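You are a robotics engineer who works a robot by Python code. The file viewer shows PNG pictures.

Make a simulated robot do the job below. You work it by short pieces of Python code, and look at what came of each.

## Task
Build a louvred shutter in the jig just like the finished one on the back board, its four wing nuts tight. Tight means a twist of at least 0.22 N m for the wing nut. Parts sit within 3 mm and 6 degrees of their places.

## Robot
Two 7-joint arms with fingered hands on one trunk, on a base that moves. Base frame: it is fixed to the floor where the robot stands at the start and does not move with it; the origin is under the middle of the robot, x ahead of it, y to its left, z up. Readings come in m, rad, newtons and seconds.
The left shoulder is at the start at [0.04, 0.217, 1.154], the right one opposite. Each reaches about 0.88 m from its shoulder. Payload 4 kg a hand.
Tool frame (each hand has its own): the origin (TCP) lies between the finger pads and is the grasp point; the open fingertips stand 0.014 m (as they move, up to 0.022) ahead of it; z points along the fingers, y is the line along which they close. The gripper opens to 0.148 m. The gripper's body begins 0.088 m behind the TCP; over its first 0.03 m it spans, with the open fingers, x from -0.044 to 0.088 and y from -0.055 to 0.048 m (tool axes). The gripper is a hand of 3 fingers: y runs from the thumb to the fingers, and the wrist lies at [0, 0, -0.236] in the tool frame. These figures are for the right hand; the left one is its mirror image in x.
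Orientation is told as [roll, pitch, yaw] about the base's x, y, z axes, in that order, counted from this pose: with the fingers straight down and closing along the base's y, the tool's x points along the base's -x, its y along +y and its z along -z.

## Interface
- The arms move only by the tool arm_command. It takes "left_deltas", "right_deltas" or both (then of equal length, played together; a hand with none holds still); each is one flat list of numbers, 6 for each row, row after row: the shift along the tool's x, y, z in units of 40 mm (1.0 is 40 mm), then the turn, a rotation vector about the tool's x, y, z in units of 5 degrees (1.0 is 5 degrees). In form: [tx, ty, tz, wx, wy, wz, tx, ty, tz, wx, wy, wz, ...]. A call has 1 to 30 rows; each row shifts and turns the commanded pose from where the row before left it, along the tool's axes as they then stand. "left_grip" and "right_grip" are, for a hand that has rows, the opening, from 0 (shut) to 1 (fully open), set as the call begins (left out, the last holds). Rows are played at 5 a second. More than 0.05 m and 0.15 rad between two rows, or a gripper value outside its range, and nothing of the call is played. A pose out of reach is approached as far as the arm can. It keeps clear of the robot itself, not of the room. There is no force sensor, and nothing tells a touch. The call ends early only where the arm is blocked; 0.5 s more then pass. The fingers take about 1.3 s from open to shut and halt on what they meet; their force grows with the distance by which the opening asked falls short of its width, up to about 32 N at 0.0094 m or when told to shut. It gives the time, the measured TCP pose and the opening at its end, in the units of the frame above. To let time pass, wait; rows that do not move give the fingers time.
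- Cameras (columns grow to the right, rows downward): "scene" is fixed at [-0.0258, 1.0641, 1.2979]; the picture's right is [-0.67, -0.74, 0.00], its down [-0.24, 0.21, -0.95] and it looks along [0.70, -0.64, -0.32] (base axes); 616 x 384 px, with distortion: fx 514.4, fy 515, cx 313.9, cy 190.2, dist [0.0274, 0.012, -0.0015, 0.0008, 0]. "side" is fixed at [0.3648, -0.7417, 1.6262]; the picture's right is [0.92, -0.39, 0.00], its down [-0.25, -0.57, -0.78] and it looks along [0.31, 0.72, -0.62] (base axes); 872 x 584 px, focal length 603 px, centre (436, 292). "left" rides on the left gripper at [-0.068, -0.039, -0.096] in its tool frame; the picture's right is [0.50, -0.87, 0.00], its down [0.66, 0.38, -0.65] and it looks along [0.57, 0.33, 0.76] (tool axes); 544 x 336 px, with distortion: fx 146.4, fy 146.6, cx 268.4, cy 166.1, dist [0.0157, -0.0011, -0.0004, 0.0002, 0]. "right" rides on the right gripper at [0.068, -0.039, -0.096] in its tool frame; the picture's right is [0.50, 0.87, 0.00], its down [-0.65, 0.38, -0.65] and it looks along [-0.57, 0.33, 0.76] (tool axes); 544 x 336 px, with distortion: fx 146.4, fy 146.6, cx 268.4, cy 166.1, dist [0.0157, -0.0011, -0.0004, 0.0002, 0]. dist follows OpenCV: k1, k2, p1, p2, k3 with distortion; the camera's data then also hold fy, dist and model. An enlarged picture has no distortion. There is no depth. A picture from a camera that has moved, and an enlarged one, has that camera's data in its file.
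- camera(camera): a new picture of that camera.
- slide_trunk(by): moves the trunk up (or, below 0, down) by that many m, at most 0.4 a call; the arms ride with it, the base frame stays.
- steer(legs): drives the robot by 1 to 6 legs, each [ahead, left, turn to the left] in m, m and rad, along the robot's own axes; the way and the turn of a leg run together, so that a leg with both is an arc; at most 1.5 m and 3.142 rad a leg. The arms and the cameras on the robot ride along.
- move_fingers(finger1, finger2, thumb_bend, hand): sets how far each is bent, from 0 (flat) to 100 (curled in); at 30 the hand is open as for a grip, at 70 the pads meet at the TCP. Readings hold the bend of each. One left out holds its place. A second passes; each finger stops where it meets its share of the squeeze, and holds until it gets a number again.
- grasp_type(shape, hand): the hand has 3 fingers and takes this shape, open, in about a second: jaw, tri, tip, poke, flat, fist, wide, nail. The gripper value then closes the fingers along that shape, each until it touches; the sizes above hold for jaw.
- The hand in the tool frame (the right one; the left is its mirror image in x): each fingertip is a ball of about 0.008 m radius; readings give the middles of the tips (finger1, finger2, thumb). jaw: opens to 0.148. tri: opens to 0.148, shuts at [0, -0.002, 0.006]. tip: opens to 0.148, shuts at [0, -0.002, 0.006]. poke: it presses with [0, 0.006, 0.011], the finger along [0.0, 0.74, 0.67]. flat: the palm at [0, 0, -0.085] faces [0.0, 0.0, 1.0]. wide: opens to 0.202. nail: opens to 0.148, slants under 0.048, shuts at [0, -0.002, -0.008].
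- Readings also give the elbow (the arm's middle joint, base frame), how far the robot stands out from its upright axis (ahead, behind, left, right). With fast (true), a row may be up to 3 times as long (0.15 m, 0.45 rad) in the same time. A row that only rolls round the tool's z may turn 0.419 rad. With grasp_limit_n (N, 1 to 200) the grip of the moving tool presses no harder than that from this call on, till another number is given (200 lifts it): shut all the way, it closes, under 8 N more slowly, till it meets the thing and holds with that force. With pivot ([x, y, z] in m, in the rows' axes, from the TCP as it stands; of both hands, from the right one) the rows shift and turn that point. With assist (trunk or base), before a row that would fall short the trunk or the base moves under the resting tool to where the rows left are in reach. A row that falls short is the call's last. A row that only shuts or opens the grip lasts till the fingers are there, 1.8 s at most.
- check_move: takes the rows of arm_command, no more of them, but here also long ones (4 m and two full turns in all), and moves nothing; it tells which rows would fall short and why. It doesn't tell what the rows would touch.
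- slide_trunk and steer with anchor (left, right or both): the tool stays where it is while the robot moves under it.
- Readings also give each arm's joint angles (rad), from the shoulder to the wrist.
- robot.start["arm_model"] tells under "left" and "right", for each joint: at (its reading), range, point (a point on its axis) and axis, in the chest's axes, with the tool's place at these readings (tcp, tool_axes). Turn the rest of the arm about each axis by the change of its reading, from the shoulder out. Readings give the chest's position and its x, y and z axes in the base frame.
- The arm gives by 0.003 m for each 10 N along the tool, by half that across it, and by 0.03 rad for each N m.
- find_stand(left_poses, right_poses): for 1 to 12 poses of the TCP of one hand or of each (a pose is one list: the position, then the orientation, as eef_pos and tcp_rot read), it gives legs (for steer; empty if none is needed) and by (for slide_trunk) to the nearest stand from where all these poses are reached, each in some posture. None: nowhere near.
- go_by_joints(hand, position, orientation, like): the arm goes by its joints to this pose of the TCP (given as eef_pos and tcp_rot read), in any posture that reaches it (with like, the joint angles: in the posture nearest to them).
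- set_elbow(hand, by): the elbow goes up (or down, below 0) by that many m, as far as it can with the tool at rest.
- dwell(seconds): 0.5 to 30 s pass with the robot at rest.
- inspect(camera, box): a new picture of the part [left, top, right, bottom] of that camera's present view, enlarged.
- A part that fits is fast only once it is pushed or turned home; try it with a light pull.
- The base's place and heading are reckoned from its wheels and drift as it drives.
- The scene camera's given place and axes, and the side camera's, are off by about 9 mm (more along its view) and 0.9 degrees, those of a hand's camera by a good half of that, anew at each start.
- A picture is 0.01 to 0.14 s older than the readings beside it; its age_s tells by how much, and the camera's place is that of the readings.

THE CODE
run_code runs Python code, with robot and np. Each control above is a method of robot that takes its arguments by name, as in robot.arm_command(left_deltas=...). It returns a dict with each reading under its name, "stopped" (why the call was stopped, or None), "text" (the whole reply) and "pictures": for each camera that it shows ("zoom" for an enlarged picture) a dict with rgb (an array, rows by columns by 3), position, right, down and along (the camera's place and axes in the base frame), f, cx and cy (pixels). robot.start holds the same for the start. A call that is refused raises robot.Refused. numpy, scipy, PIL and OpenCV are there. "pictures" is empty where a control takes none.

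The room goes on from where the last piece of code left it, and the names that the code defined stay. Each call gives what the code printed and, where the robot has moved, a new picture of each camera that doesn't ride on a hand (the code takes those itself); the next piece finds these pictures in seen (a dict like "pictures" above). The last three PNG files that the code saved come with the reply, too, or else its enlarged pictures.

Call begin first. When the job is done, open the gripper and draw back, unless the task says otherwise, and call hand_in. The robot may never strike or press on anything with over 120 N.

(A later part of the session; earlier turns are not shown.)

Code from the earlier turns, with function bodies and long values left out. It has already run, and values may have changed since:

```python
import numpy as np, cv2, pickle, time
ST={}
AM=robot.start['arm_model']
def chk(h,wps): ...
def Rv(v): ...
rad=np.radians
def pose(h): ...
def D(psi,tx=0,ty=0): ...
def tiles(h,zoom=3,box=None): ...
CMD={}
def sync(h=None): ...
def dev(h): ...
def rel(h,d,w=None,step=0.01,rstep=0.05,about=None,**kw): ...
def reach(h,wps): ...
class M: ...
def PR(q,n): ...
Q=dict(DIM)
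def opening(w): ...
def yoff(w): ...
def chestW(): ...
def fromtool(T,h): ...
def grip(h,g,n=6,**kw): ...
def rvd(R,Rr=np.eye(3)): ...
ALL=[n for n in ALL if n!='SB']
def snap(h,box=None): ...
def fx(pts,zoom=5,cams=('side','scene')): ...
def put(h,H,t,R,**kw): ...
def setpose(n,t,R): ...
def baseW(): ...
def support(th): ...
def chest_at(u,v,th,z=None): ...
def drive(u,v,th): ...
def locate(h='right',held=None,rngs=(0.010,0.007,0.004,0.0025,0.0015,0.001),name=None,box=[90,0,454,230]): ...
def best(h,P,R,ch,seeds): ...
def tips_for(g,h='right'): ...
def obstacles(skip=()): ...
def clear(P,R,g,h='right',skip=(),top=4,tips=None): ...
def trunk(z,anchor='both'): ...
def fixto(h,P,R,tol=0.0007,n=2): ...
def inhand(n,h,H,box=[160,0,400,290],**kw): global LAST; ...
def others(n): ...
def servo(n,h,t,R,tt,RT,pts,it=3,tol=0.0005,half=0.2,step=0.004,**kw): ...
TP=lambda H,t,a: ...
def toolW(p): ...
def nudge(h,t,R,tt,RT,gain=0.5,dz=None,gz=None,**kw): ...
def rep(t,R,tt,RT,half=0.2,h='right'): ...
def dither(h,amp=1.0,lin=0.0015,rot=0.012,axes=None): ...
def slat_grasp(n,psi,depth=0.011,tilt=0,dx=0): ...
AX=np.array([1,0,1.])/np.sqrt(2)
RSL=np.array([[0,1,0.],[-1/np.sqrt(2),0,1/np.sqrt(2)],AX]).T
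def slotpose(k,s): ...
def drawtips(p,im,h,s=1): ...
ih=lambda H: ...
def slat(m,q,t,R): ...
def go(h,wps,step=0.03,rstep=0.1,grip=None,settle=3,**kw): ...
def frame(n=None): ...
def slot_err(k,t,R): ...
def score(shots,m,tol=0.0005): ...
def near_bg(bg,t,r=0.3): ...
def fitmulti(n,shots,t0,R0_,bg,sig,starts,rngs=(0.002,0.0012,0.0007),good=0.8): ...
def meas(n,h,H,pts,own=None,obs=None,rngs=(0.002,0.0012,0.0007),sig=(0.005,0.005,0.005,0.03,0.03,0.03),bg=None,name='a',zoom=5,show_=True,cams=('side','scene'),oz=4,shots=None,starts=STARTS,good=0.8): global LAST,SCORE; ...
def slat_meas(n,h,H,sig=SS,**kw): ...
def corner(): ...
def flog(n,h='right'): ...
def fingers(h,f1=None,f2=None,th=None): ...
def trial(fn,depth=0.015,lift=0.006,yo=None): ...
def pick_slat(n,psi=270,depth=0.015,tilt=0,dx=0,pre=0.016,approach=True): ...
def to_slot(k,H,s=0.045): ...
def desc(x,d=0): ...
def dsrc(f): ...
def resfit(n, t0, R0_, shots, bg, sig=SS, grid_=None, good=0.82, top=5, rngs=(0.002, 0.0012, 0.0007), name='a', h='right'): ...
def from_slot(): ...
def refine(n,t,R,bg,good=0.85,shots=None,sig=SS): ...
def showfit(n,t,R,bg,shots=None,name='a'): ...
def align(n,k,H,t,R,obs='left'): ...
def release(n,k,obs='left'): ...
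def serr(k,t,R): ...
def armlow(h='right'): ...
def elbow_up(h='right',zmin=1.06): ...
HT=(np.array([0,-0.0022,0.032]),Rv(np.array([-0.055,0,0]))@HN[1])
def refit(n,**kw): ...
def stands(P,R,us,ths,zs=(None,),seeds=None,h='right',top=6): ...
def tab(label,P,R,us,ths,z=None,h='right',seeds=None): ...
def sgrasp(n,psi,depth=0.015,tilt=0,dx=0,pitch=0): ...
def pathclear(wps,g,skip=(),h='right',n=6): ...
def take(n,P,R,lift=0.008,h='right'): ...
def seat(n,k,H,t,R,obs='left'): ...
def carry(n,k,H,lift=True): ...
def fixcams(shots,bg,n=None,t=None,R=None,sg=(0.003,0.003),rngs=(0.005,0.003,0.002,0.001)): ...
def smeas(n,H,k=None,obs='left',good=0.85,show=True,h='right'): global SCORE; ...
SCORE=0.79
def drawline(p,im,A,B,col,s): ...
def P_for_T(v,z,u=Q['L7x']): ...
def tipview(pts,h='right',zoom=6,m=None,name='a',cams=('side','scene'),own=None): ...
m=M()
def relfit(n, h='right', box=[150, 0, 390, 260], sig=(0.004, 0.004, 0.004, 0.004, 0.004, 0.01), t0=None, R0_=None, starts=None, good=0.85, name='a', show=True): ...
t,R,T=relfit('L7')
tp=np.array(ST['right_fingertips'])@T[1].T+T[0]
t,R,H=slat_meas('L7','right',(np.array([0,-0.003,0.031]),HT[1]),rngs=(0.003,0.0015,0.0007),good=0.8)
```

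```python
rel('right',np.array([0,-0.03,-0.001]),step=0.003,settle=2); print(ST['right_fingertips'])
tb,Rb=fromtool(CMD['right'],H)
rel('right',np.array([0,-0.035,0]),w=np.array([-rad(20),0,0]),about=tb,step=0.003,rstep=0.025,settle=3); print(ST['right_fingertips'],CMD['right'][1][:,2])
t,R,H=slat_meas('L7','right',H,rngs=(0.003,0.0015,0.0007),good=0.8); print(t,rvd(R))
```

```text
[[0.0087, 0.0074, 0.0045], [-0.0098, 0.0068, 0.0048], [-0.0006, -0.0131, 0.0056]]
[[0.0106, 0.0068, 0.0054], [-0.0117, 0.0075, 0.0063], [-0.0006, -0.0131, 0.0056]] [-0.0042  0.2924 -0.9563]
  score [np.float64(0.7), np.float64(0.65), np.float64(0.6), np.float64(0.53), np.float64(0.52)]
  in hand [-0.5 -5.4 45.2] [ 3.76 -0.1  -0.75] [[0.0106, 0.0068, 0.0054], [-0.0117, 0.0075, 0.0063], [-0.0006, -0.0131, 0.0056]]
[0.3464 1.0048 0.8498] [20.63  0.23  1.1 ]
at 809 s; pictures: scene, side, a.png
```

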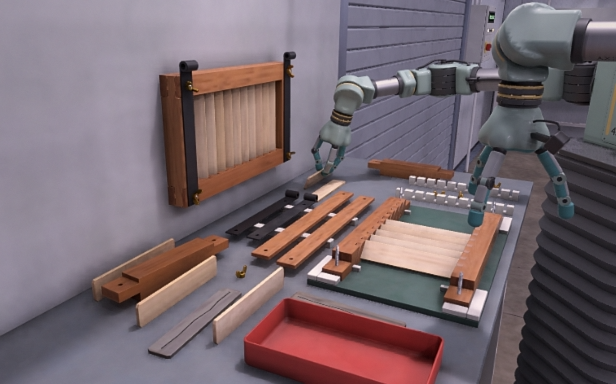

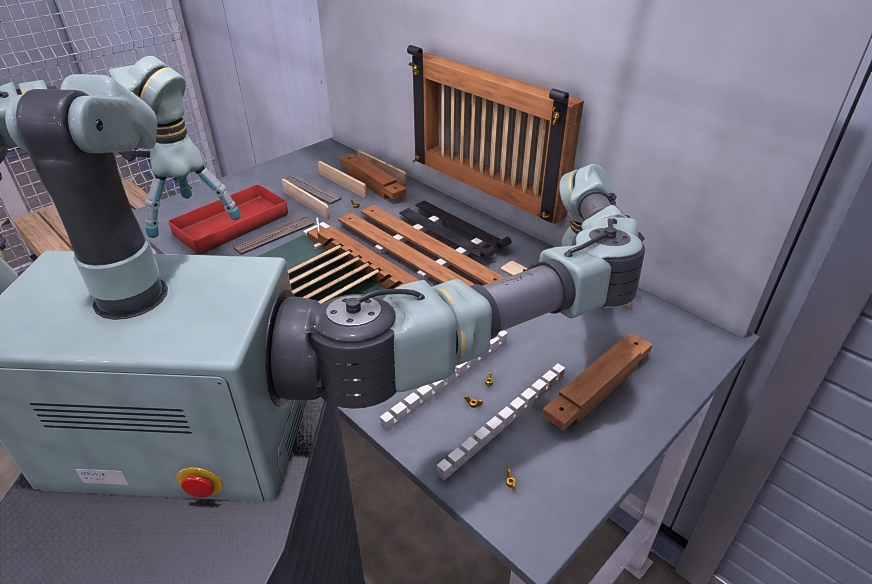

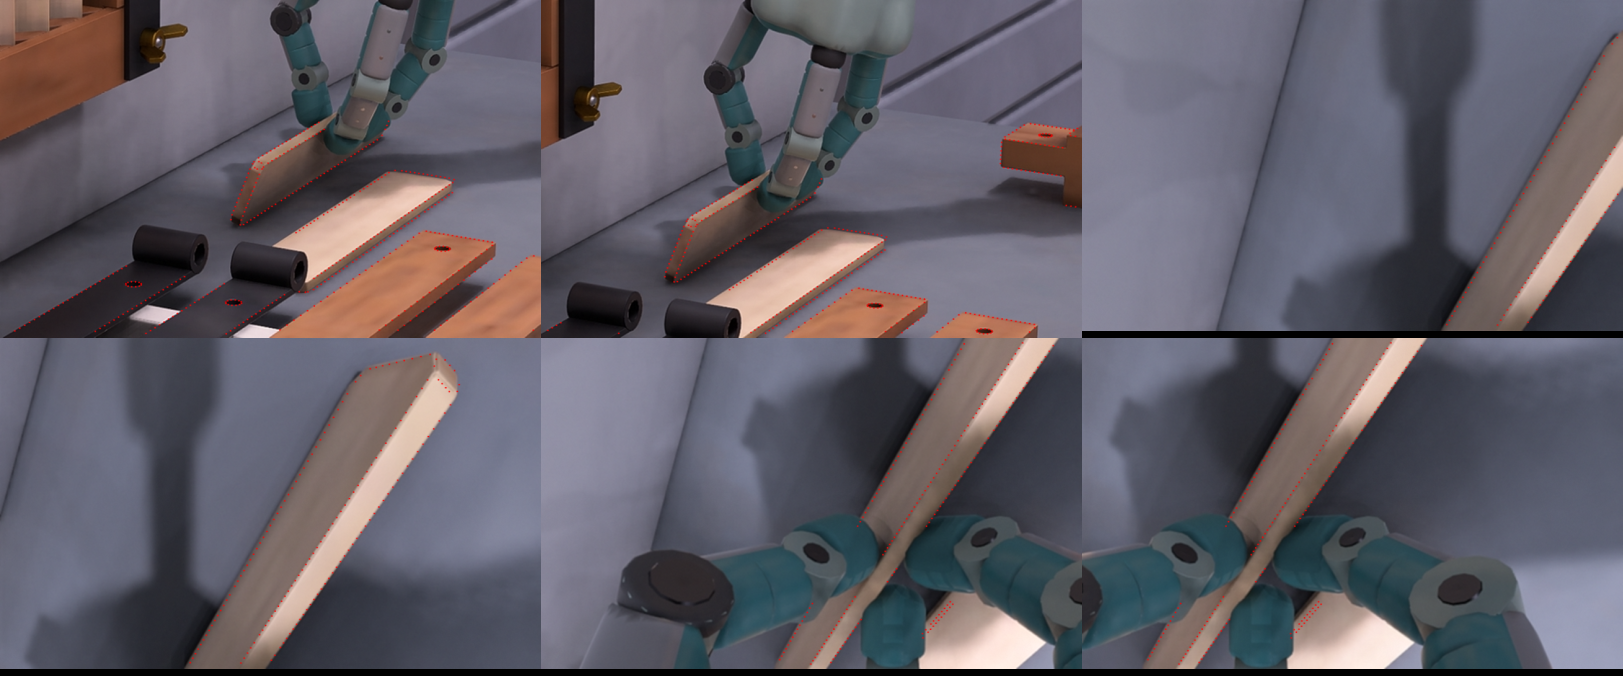

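```python
Rt=CMD['right'][1]
rel('right',Rt@np.array([0,-0.003,0.004]),step=0.002,settle=1,grip=opening(0.013))
rel('right',Rt@np.array([0,0,0.0105]),step=0.002,settle=4)
print(ST['right_fingertips'],dev('right'))
t,R,H=slat_meas('L7','right',(np.array([0,-0.003,0.031]),HT[1]),rngs=(0.003,0.0015,0.0007),good=0.8); print(t,rvd(R))
```

```text
[[0.0165, 0.0101, 0.0057], [-0.0172, 0.0087, 0.0057], [0.0, -0.0197, 0.006]] (array([ 2.3, -0. ,  5.9]), array([-2.7,  0.6,  0. ]))
  score [np.float64(0.81), np.float64(0.44), np.float64(0.43), np.float64(0.41), np.float64(0.41)]
  in hand [-0.5 -2.9 30.8] [ 3.25 -0.18 -0.71] [[0.0165, 0.0101, 0.0057], [-0.0172, 0.0087, 0.0057], [0.0, -0.0197, 0.006]]
[0.3459 1.004  0.8512] [20.07  0.26  1.08]
at 812 s; pictures: scene, side, a.png
```

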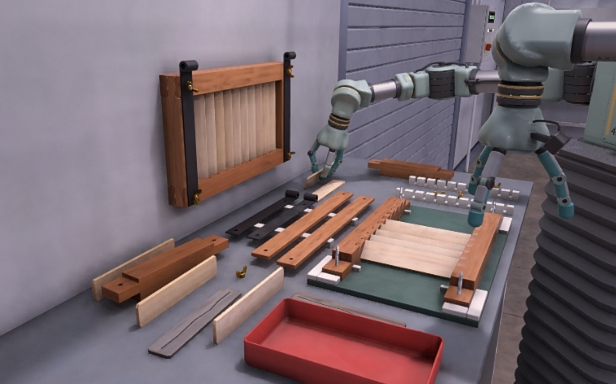

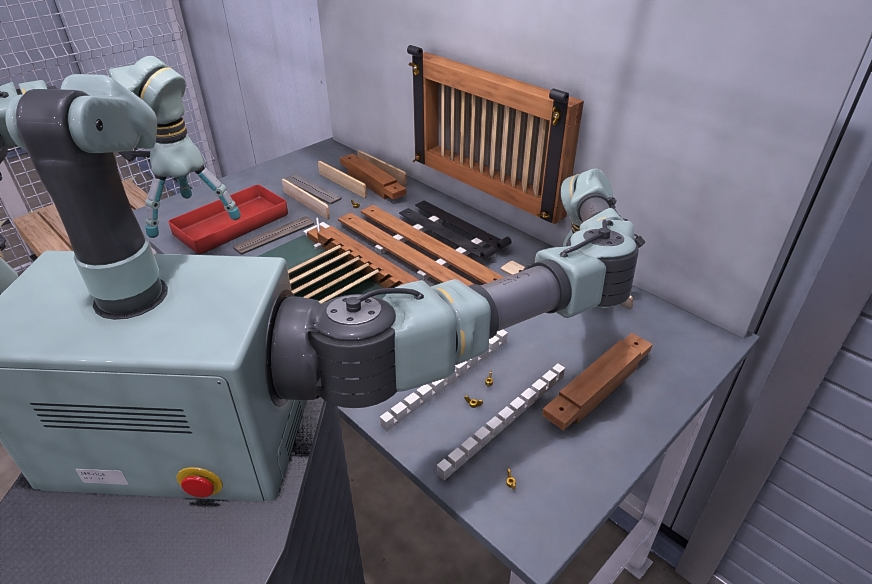

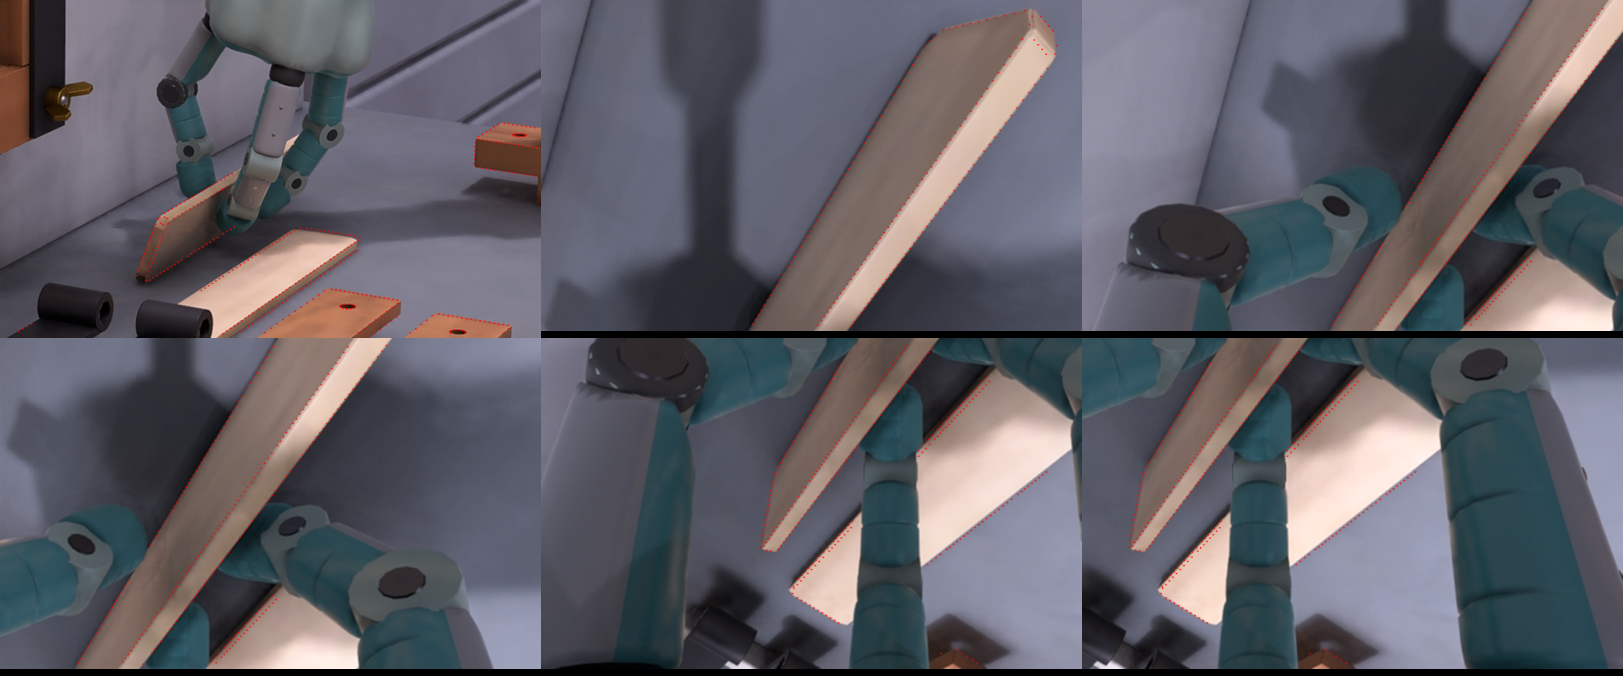

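```python
rel('right',Rt@np.array([0,0.0015,0.001]),step=0.002,settle=1)
grip('right',opening(0.0045),n=10,grasp_limit_n=200)
rel('right',np.array([0,0,0.008]),step=0.003)
t,R,H=slat_meas('L7','right',(np.array([0,-0.003,0.032]),HT[1]),rngs=(0.003,0.0015,0.0007),good=0.8); print(t,rvd(R))
```

```text
grip 0.0108 [[0.0086, 0.0065, 0.005], [-0.0096, 0.0068, 0.0052], [-0.0005, -0.0127, 0.0061]] [ 2.7 -0.3  4.3] [-3.7  1.6  0. ]
  score [np.float64(0.8), np.float64(0.8), np.float64(0.8), np.float64(0.77), np.float64(0.75)]
  in hand [-0.6 -3.8 30. ] [ 0.68  0.84 -1.46] [[0.0098, 0.0056, 0.0056], [-0.0108, 0.0072, 0.0058], [0.0003, -0.0144, 0.0062]]
[0.3453 1.0033 0.858 ] [17.48 -0.94  1.71]
at 817 s; pictures: scene, side, a.png
```

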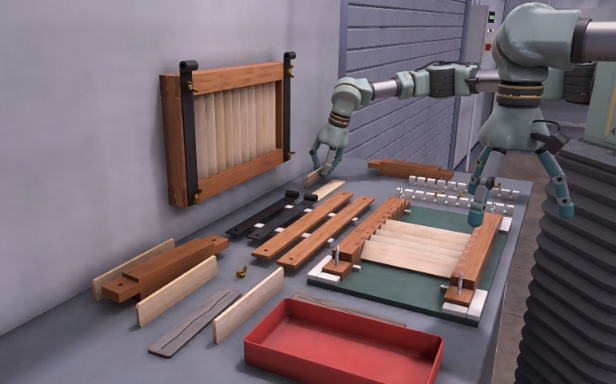

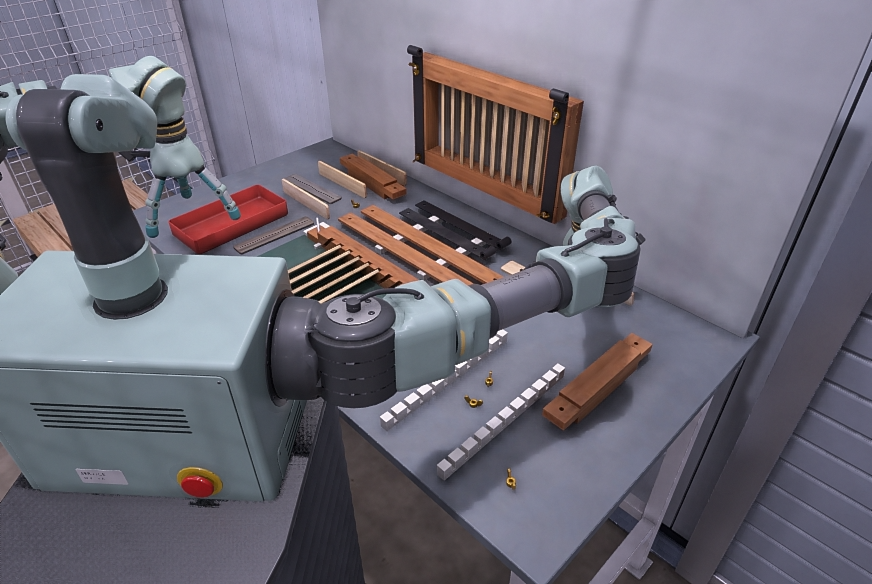

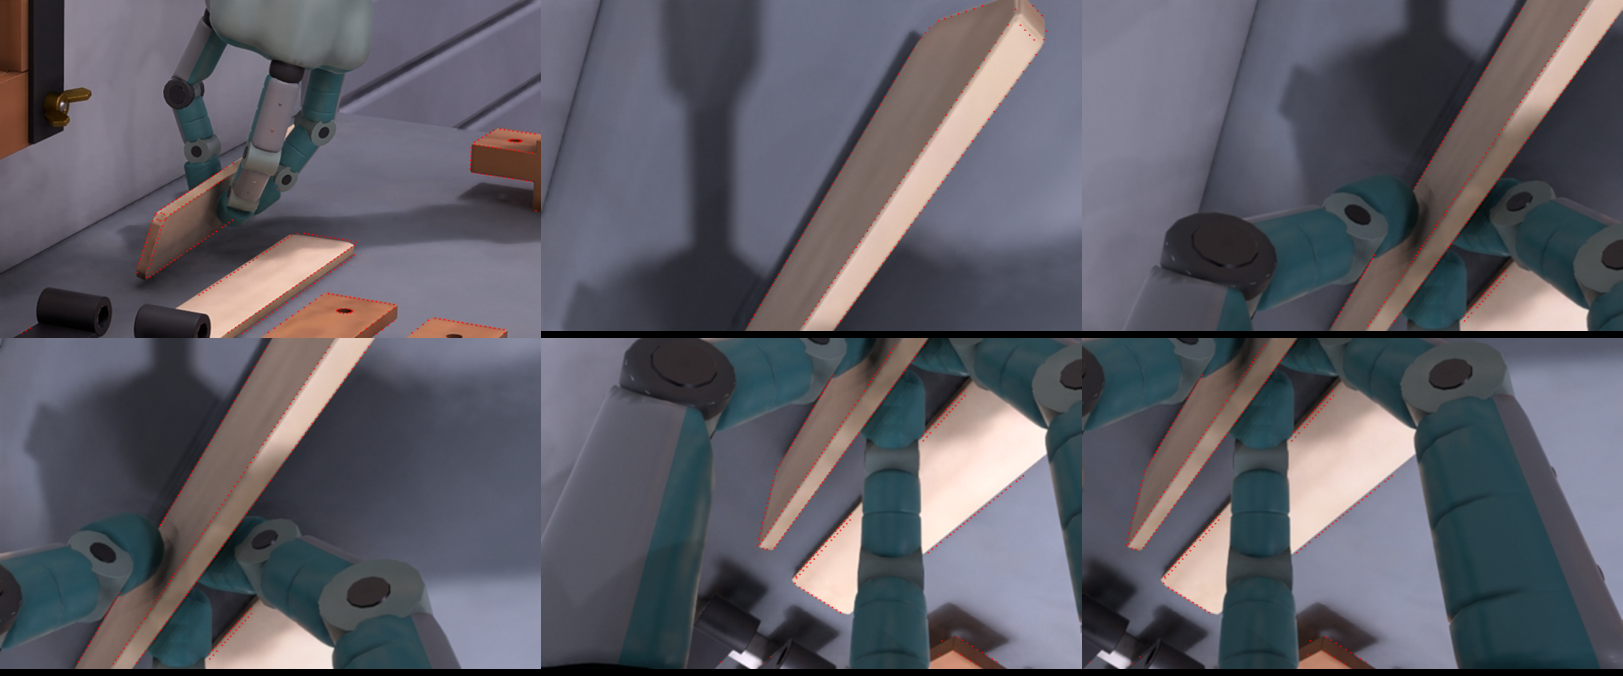

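```python
rel('right',np.array([0,-0.01,0.05]),step=0.008,settle=0)
go('right',[(np.array([0.34,0.86,0.99]),D(270))],step=0.02,settle=3)
print(dev('right')); sync('right')
t,R,H=carry('L7',6,H,lift=False)
print(ST['right_elbow'],ST['right_joint angles'])
def align(n,k,H,t,R,obs='left'):
    for it in range(6):
        e,w=serr(k,t,R)
        big=np.abs(e[:,:2]).max()>0.0025 or np.abs(w).max()>1.2
        if np.abs(e[:,1]).max()<0.0011 and abs(e[0,0])<0.0009 and abs(e[0,2]-e[1,2])<0.003 and abs(w[0])<1.5: break
        nudge('right',t,R,*slotpose(k,0.040 if big else 0.036),gain=0.9 if big else 0.7)
        t,R,H=smeas(n,H,k,obs,show=False,good=0.82)
        if SCORE<0.74: showfit(n,t,R,frame(n)); raise Exception('poor fit')
    else: raise Exception('not aligned')
    e,w=serr(k,t,R); m=e.mean(0)
    rel('right',-RSL@np.array([m[0],m[1],0])*0.7-AX*0.002,step=0.003,settle=0)
    rel('right',-AX*(m[2]-0.002-0.024),step=0.003,settle=3)
    return smeas(n,H,k,obs,good=0.82)
if SCORE>0.77: t,R,H=align('L7',6,H,t,R)
```

```text
(array([2.8, 2.2, 3.9]), array([-3. , -2. ,  0.5]))
locate n 1813 med 0.20 shift [0.25 0.09 0.01] base [ 0.2988  0.1676 42.1412]
  score [np.float64(0.73)]
  in hand [ 0.8 -1.9 31. ] [-2.75  2.96 -0.24] [[0.0096, 0.007, 0.0047], [-0.0108, 0.0072, 0.0058], [0.0006, -0.0128, 0.0059]]
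    right bg score 0.77 -> 0.79 [ 0.7 -1.4 -0.4 -0.2 -1.1  0.4]
    left bg score 0.86 -> 0.86 [-1.3  0.3  0.8 -0.8 -1.3 -0.7]
  refined 0.855
  in hand [ 0.7 -2.  30.6] [-2.91  3.48 -0.39]
  slot 6: ends (along,across,s) mm [-0.6  0.5 48.9] [-0.9 -1.4 58.8] rot [ 0.29 -3.   -0.58] [-0.8 -0.2  0.6] [ 0.4  2.6 -2.7]
[0.832, -0.2611, 1.1172] [1.237, 1.126, -1.492, 2.377, -2.506, 0.895, 0.387]
  score [np.float64(0.8)]
  in hand [ 0.9 -1.9 31.1] [-2.76  3.38 -0.31] [[0.0096, 0.007, 0.0047], [-0.0108, 0.0072, 0.0058], [0.0006, -0.0128, 0.0059]]
    right bg score 0.78 -> 0.81 [ 0.2 -1.2  0.2 -0.3 -2.4  0.5]
    left bg score 0.86 -> 0.86 [-1.4  0.4  0.6 -0.8 -1.4 -0.7]
  refined 0.86
  in hand [ 0.7 -2.  30.7] [-2.87  3.53 -0.38]
  slot 6: ends (along,across,s) mm [ 0.6 -0.1 40. ] [ 0.6 -0.4 42.2] rot [ 0.23 -0.68 -0.11] [-0.5 -0.4 -0.8] [ 2.1  5.7 -5.5]
  score [np.float64(0.77)]
  in hand [ 0.9 -1.9 31.2] [-2.76  3.36 -0.3 ] [[0.0096, 0.007, 0.0047], [-0.0108, 0.0072, 0.0058], [0.0006, -0.0128, 0.0059]]
    right bg score 0.34 -> 0.80 [ 1.3 -0.3 -1.3 -2.1 -2.2 -0.8]
    left bg score 0.83 -> 0.83 [-1.3  0.3  0.5 -0.6 -1.5 -0.6]
  refined 0.806
  refined 0.86
  in hand [-0.  -1.9 31. ] [-2.84  3.6  -0.4 ]
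  slot 6: ends (along,across,s) mm [-0.1  1.  22.9] [-0.1  0.6 25.3] rot [ 0.19 -0.72 -0.11] [-2.  -0.2  1.3] [ 2.1  5.7 -5.5]
at 834 s; pictures: scene, side, a.png
```

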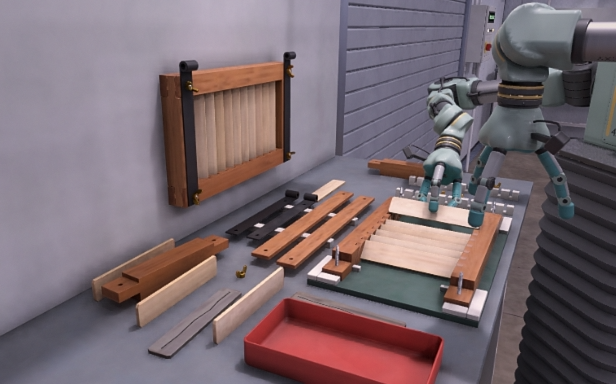

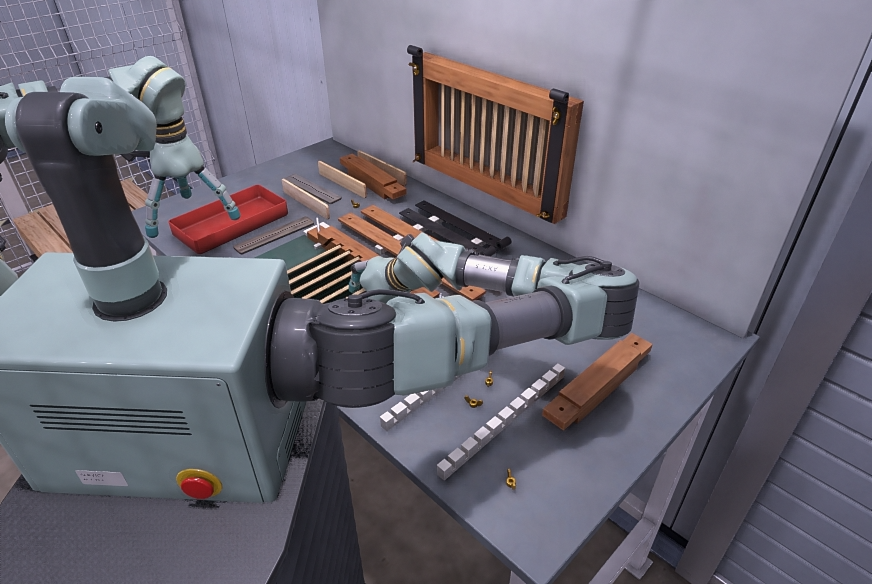

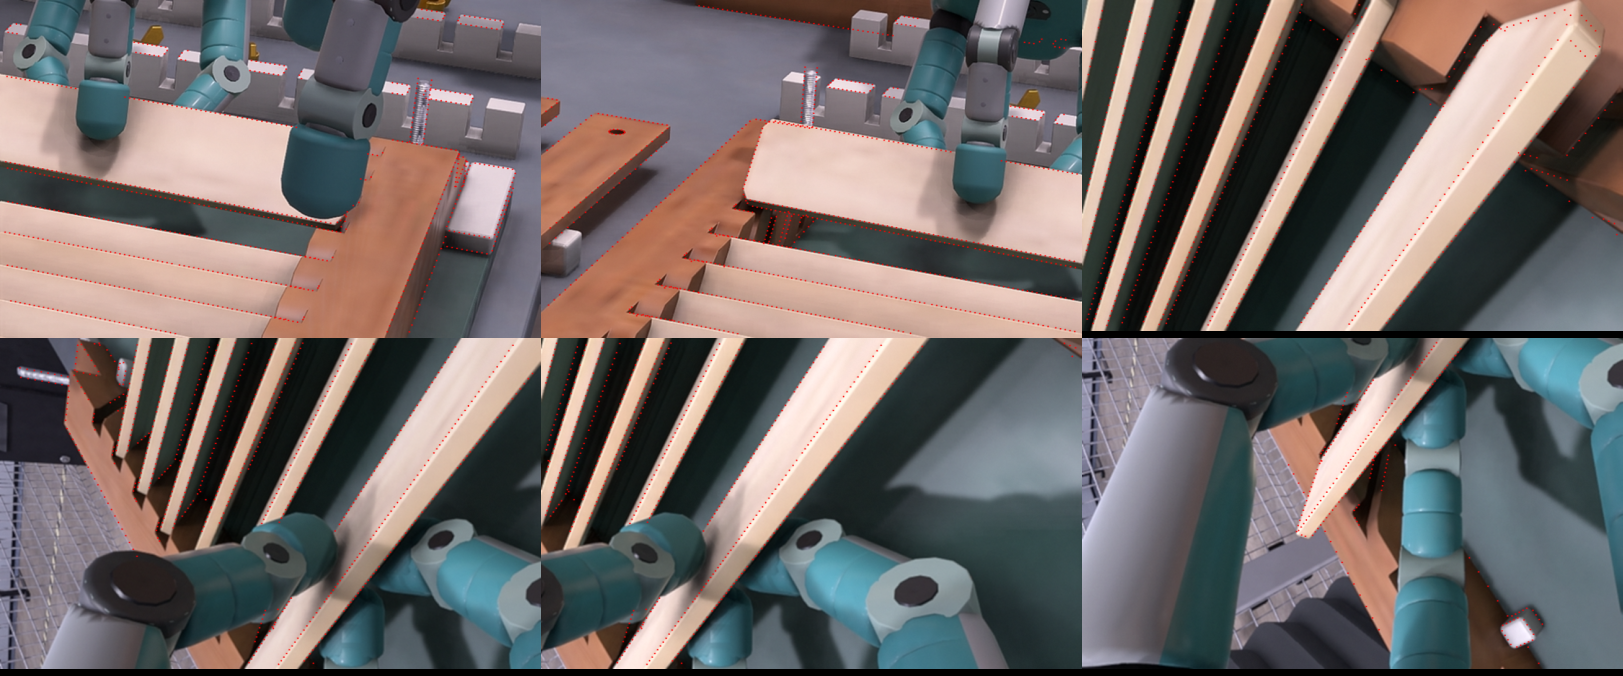

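```python
H=seat('L7',6,H,t,R); print(dev('right'))
release('L7',6)
```

```text
score [np.float64(0.9)]
  in hand [ 0.9 -1.8 31.2] [-2.81  3.65 -0.38] [[0.0096, 0.007, 0.0047], [-0.0108, 0.0072, 0.0058], [0.0006, -0.0128, 0.0059]]
  slot 6: ends (along,across,s) mm [-0.2  0.5  6.6] [-0.3  0.   9.5] rot [ 0.1  -0.88 -0.13] [-1.6 -0.7  0.1] [ 2.1  5.7 -5.5]
(array([ 0.4, -2. , -0.1]), array([ 2.1,  5.7, -5.5]))
grip 0.0257 [[0.0182, 0.0106, 0.0053], [-0.0182, 0.0097, 0.0056], [0.0005, -0.0199, 0.0055]] [-0.3 -1.2  0.6] [ 3.1  5.7 -7.5]
  score [np.float64(0.98)]
  slot 6: ends (along,across,s) mm [  0.   -0.3 -18.4] [  0.    0.2 -18.6] rot [0.7  0.06 0.14] [-0.7 -2.9  1.2] [ 3.1  5.7 -7.5]
at 844 s; pictures: scene, side, a.png
```

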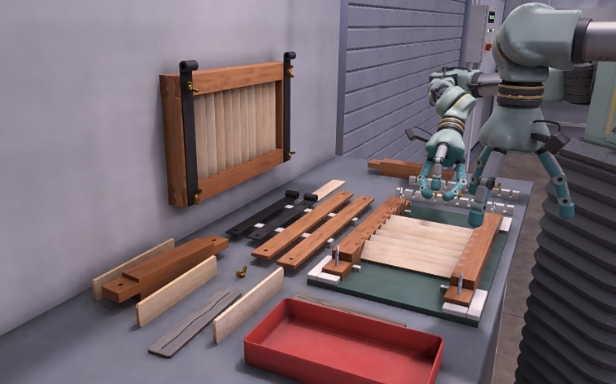

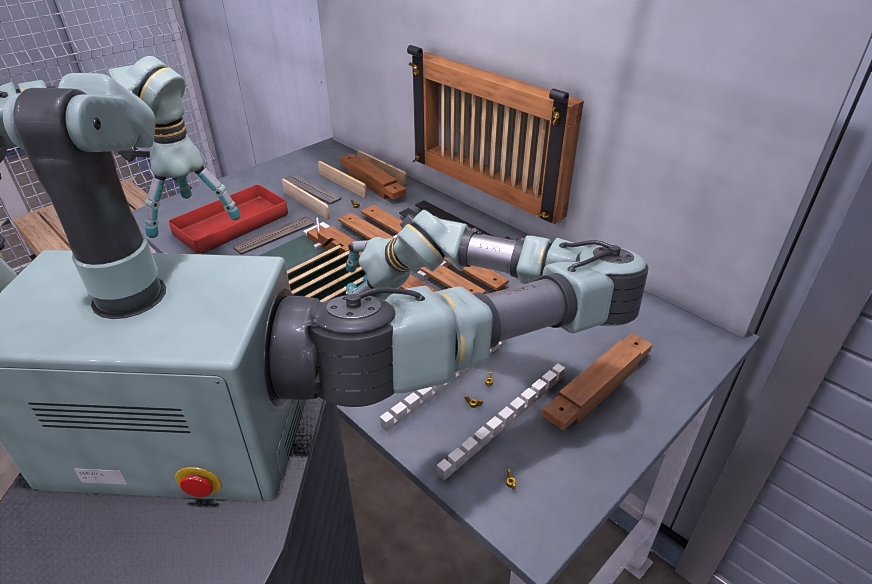

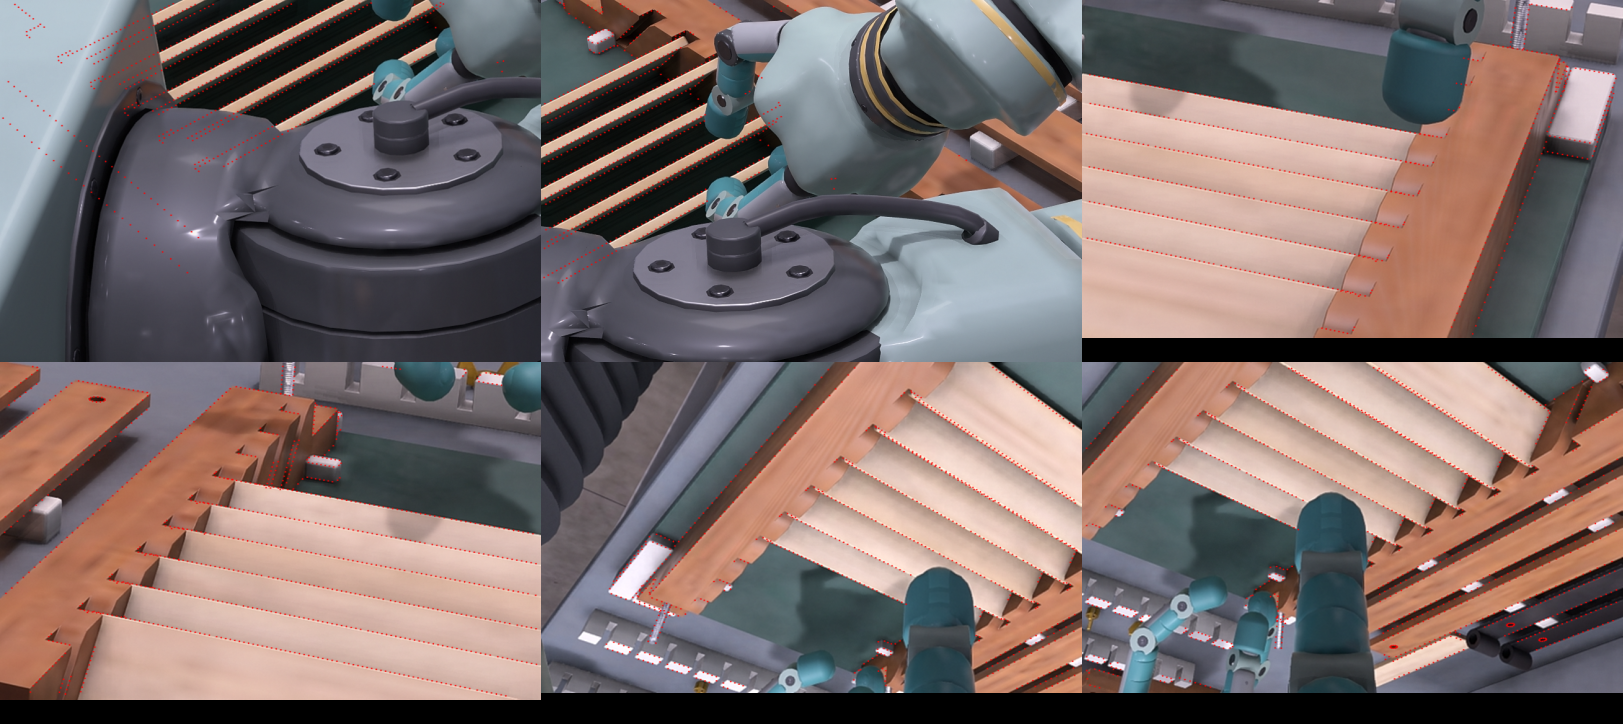

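```python
from_slot()
print(np.round(D(0,0,45),2),np.round(D(0,0,-45),2),np.round(D(180,0,-45),2),sep='\n')
tab('L4 flat 270',np.array([0.2685,0.942,0.864]),D(270),[0.2,0.3],[35,42,50,60])
t0,R0=slotpose(0,0.0); c=t0+AX*0.0194+RSL[:,1]*0.011
for psi in (0,180):
    R=D(psi); R=Rv(np.array([0,-rad(45),0]))@R
    print(psi,np.round(R[:,2],2),np.round(R[:,1],2))
    tab('slot0',c,R,[-0.33,-0.2,-0.05],[0,15,30,45,60])
    print(clear(c,R,opening(0.039)))
```

```text
[[ 0.    0.71 -0.71]
 [ 1.    0.    0.  ]
 [ 0.   -0.71 -0.71]]
[[ 0.    0.71  0.71]
 [ 1.    0.    0.  ]
 [ 0.    0.71 -0.71]]
[[-0.   -0.71  0.71]
 [-1.    0.    0.  ]
 [-0.   -0.71 -0.71]]
L4 flat 270  cols th [35, 42, 50, 60]
  u 0.2 0.54/0.57  0.82/0.85  0.85/1.07  0.90/1.26
  u 0.3    --      0.61/0.64  0.87/0.95  0.82/1.20
0 [ 0.71  0.   -0.71] [0.71 0.   0.71]
slot0  cols th [0, 15, 30, 45, 60]
  u -0.33 0.31/1.85  0.27/2.03  0.25/2.23  0.08/2.43     --    
  u -0.2 0.23/1.52  0.36/1.72  0.35/1.95  0.33/2.19  0.10/2.42
  u -0.05    --      0.13/1.12  0.39/1.43  0.40/1.73  0.46/2.00
[('mat', 1.1), ('bench', 13.1), ('L1', 16.9), ('SAbolt', 36.1)]
180 [ 0.71  0.   -0.71] [-0.71  0.   -0.71]
slot0  cols th [0, 15, 30, 45, 60]
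  u -0.33 0.37/1.85  0.36/2.03  0.29/2.23  0.08/2.43     --    
  u -0.2 0.24/1.52  0.42/1.72  0.33/1.95  0.21/2.19  0.10/2.42
  u -0.05    --      0.14/1.12  0.44/1.43  0.28/1.73  0.10/2.00
[('mat', 14.1), ('L1', 17.1), ('bench', 26.1), ('jig', 28.2)]
at 847 s; pictures: scene, side
```

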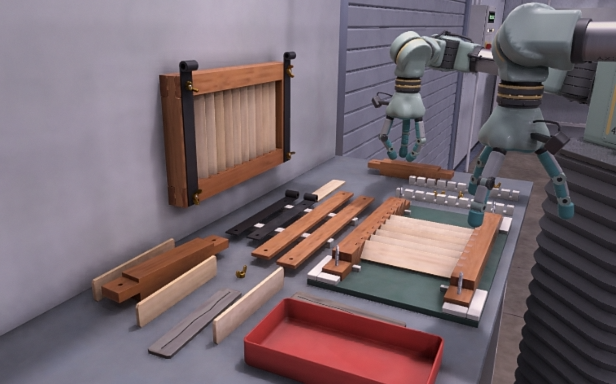

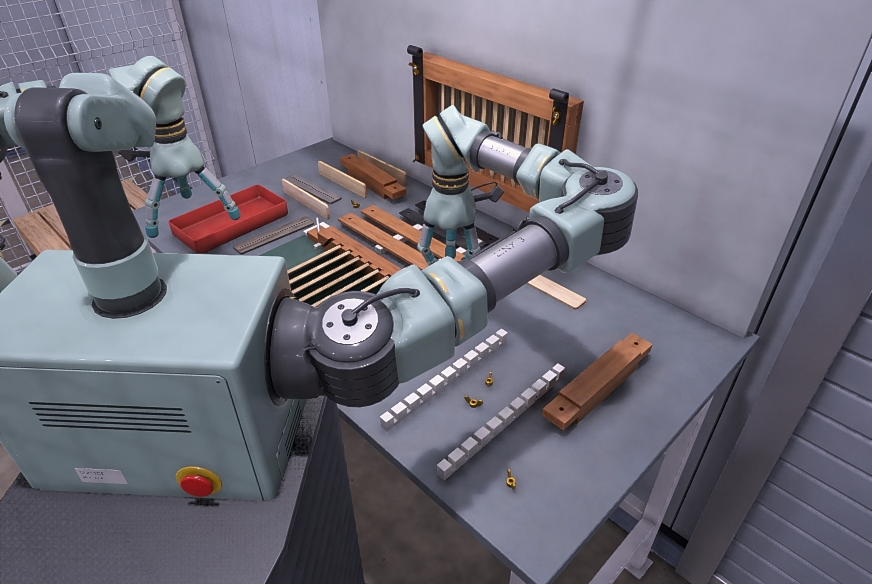

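```python
t,R=PR(Q,'L4'); print(t,np.round(R,2))
c=t+R@np.array([0,0,0.0194]); print(c, yoff(0.039), yoff(0.052))
Rg=D(270+np.degrees(Q['L4a']))
Pg=np.array([c[0],c[1],Q['z0']+0.0145])-Rg@np.array([0,yoff(0.039),0])
print(Pg,clear(Pg,Rg,opening(0.052)))
wps=[(Pg+np.array([0,-0.02,0.08]),Rg),(Pg+np.array([0,0,0.025]),Rg)]
print(pathclear(wps,opening(0.052)))
go('right',wps,grip=opening(0.052),settle=4)
t,R,T=relfit('L4',sig=(0.005,0.005,0.003,0.004,0.004,0.03),box=[130,0,410,280])
tp=np.array(ST['right_fingertips'])@T[1].T+T[0]
print(np.round((tp-t)@R*1000,1),dev('right'),t)
```

```text
[0.2685 0.9225 0.8525] [[ 1.   -0.   -0.01]
 [ 0.01  0.    1.  ]
 [ 0.   -1.    0.  ]]
[0.2683 0.9419 0.8525] 0.009166666666666667 0.011333333333333334
[0.2683 0.9511 0.864 ] [('L4', -5.3), ('bench', 0.2), ('modelnuts', 8.2), ('model', 27.8)]
[('modelnuts', 8.2), ('L4', 19.7), ('bench', 25.2), ('model', 30.6)]
Traceback (most recent call last):
  File "code147", line 8, in <module>
    go('right',wps,grip=opening(0.052),settle=4)
    ~~^^^^^^^^^^^^^^^^^^^^^^^^^^^^^^^^^^^^^^^^^^
  File "code81", line 4, in go
    if not ok: raise Exception(t)
               ^^^^^^^^^^^^^^^^^^
Exception: right hand would fall short: row 3, 4, 5, 6, 7, 8 (row 3: joint 4 at its end (1 is at the shoulder); short by 0.031 m and 0.332 rad; the last pose is in reach with the trunk moved by 0.05 m; with assist the robot looks for a place from which the rows are in reach)
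at 847 s; pictures: scene, side
```

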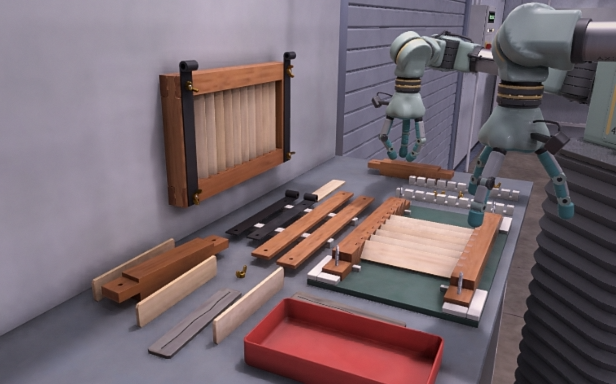

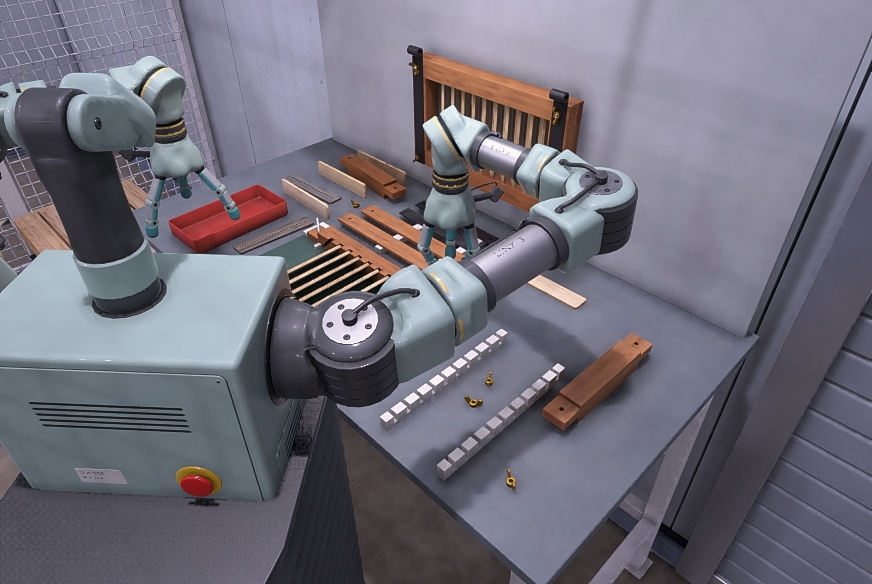

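```python
drive(0.26,0.176,55)
print(pose('left')[0],pose('right')[0])
_=locate('right',name='b')
Pg=np.array([c[0],c[1],Q['z0']+0.0145])+Rg@np.array([0,yoff(0.046),0])
print(Pg,clear(Pg,Rg,opening(0.052)))
wps=[(np.array([0.25,0.84,0.99]),Rg),(Pg+np.array([0,-0.01,0.07]),Rg),(Pg+np.array([0,0,0.025]),Rg)]
print(pathclear(wps,opening(0.052)))
go('right',wps,grip=opening(0.052),settle=4)
t,R,T=relfit('L4',sig=(0.005,0.005,0.003,0.004,0.004,0.03),box=[130,0,410,280])
tp=np.array(ST['right_fingertips'])@T[1].T+T[0]
print(np.round((tp-t)@R*1000,1),dev('right'),t)
```

```text
base [ 0.262  0.173 54.689] None []
[-0.289   0.33    1.0473] [0.0513 0.6911 1.0029]
locate n 1801 med 0.18 shift [-0.94 -1.51 -0.03] base [ 0.2606  0.1714 54.6599]
[0.2684 0.9316 0.864 ] [('bench', 0.2), ('L4', 6.0), ('C2', 10.4), ('modelnuts', 23.5)]
[('C2', 19.1), ('L4', 22.9), ('modelnuts', 23.5), ('model', 52.6)]
Traceback (most recent call last):
  File "code148", line 8, in <module>
    go('right',wps,grip=opening(0.052),settle=4)
    ~~^^^^^^^^^^^^^^^^^^^^^^^^^^^^^^^^^^^^^^^^^^
  File "code81", line 4, in go
    if not ok: raise Exception(t)
               ^^^^^^^^^^^^^^^^^^
Exception: right hand would fall short: row 2, 3, 4, 5, 6, 7, 8 (row 2: joint 4 at its end (1 is at the shoulder); short by 0.019 m and 0.192 rad; the last pose is in reach with the trunk moved by -0.3 m; with assist the robot looks for a place from which the rows are in reach)
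at 850 s; pictures: scene, side, b.png
```

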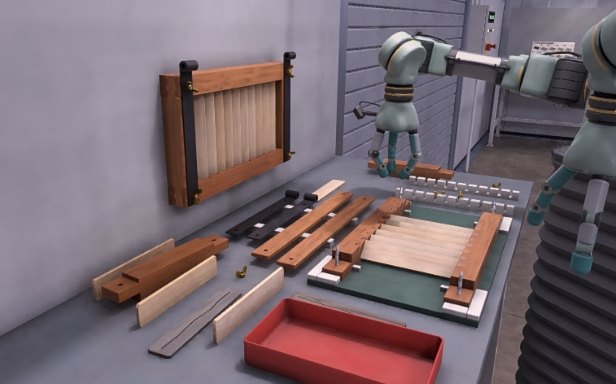

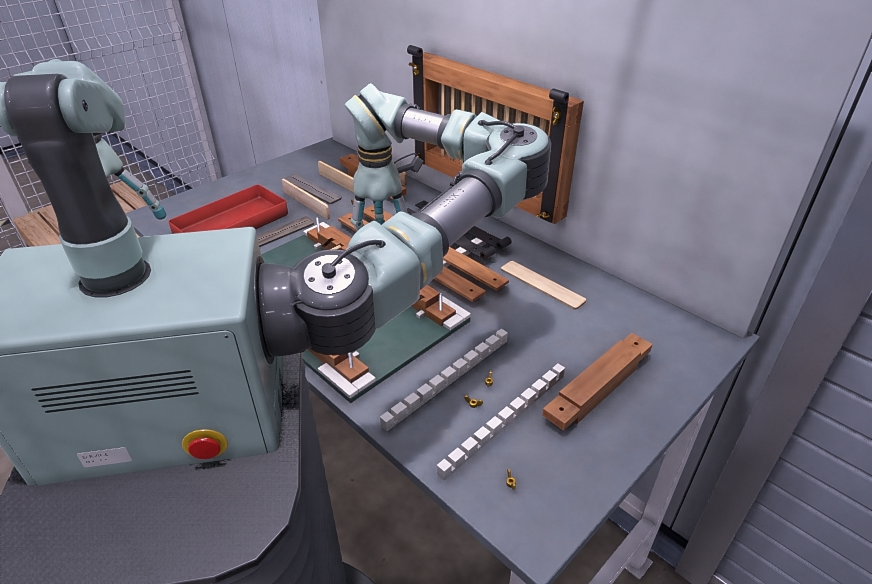

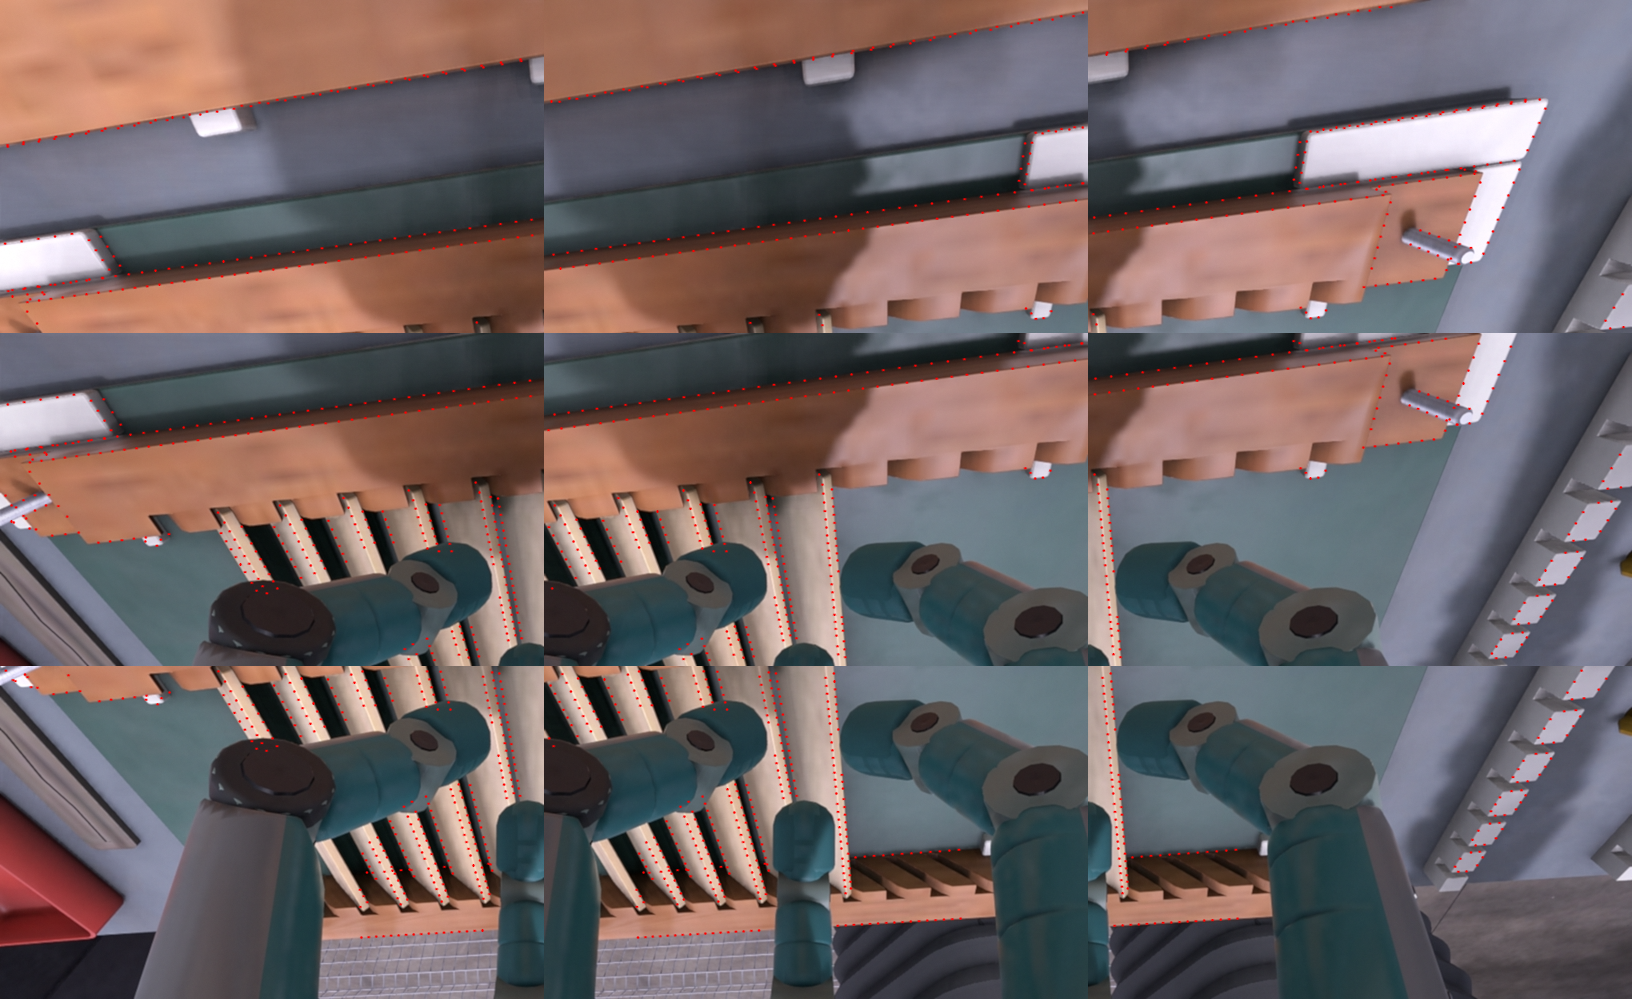

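```python
print(ST['right_joint angles'],ST['right_elbow'],ST['chest position']); print(np.array(AM['right']['range']) if 'right' in AM else AM.keys())
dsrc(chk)
for w in [[(np.array([0.15,0.76,1.0]),D(300))],[(np.array([0.25,0.84,0.99]),D(300))],[(np.array([0.25,0.84,0.99]),Rg)],[(np.array([0.25,0.84,0.99]),Rg),(Pg+np.array([0,0,0.025]),Rg)]]:
    print(reach('right',w))
q=np.array(ST['right_joint angles'])
print(best('right',np.array([0.25,0.84,0.99]),Rg,chestW(),[q]),best('right',Pg,Rg,chestW(),[q]))
```

```text
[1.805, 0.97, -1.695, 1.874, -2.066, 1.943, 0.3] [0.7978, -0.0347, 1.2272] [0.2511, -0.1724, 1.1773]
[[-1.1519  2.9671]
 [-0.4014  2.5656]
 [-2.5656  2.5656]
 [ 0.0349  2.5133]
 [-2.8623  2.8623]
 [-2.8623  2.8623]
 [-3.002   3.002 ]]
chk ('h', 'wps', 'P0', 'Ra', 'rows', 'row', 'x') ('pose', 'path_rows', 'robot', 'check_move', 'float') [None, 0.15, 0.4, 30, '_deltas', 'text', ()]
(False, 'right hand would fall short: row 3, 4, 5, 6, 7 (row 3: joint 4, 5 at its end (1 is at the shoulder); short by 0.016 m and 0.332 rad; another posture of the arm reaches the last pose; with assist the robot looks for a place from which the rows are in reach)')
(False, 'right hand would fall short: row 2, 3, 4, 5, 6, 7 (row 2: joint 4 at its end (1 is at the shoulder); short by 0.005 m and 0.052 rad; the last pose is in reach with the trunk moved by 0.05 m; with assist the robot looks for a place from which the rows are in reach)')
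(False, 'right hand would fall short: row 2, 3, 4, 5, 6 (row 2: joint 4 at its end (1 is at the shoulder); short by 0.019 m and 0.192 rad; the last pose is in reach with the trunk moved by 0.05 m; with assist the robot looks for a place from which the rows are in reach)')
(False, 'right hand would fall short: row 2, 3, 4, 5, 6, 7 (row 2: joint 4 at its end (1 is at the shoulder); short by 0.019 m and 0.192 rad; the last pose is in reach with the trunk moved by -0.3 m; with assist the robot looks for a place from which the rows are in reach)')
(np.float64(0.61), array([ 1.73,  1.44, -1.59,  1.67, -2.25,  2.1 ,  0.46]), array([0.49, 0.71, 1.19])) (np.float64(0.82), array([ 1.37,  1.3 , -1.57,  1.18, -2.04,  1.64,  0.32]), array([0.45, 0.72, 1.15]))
at 850 s; pictures: scene, side
```

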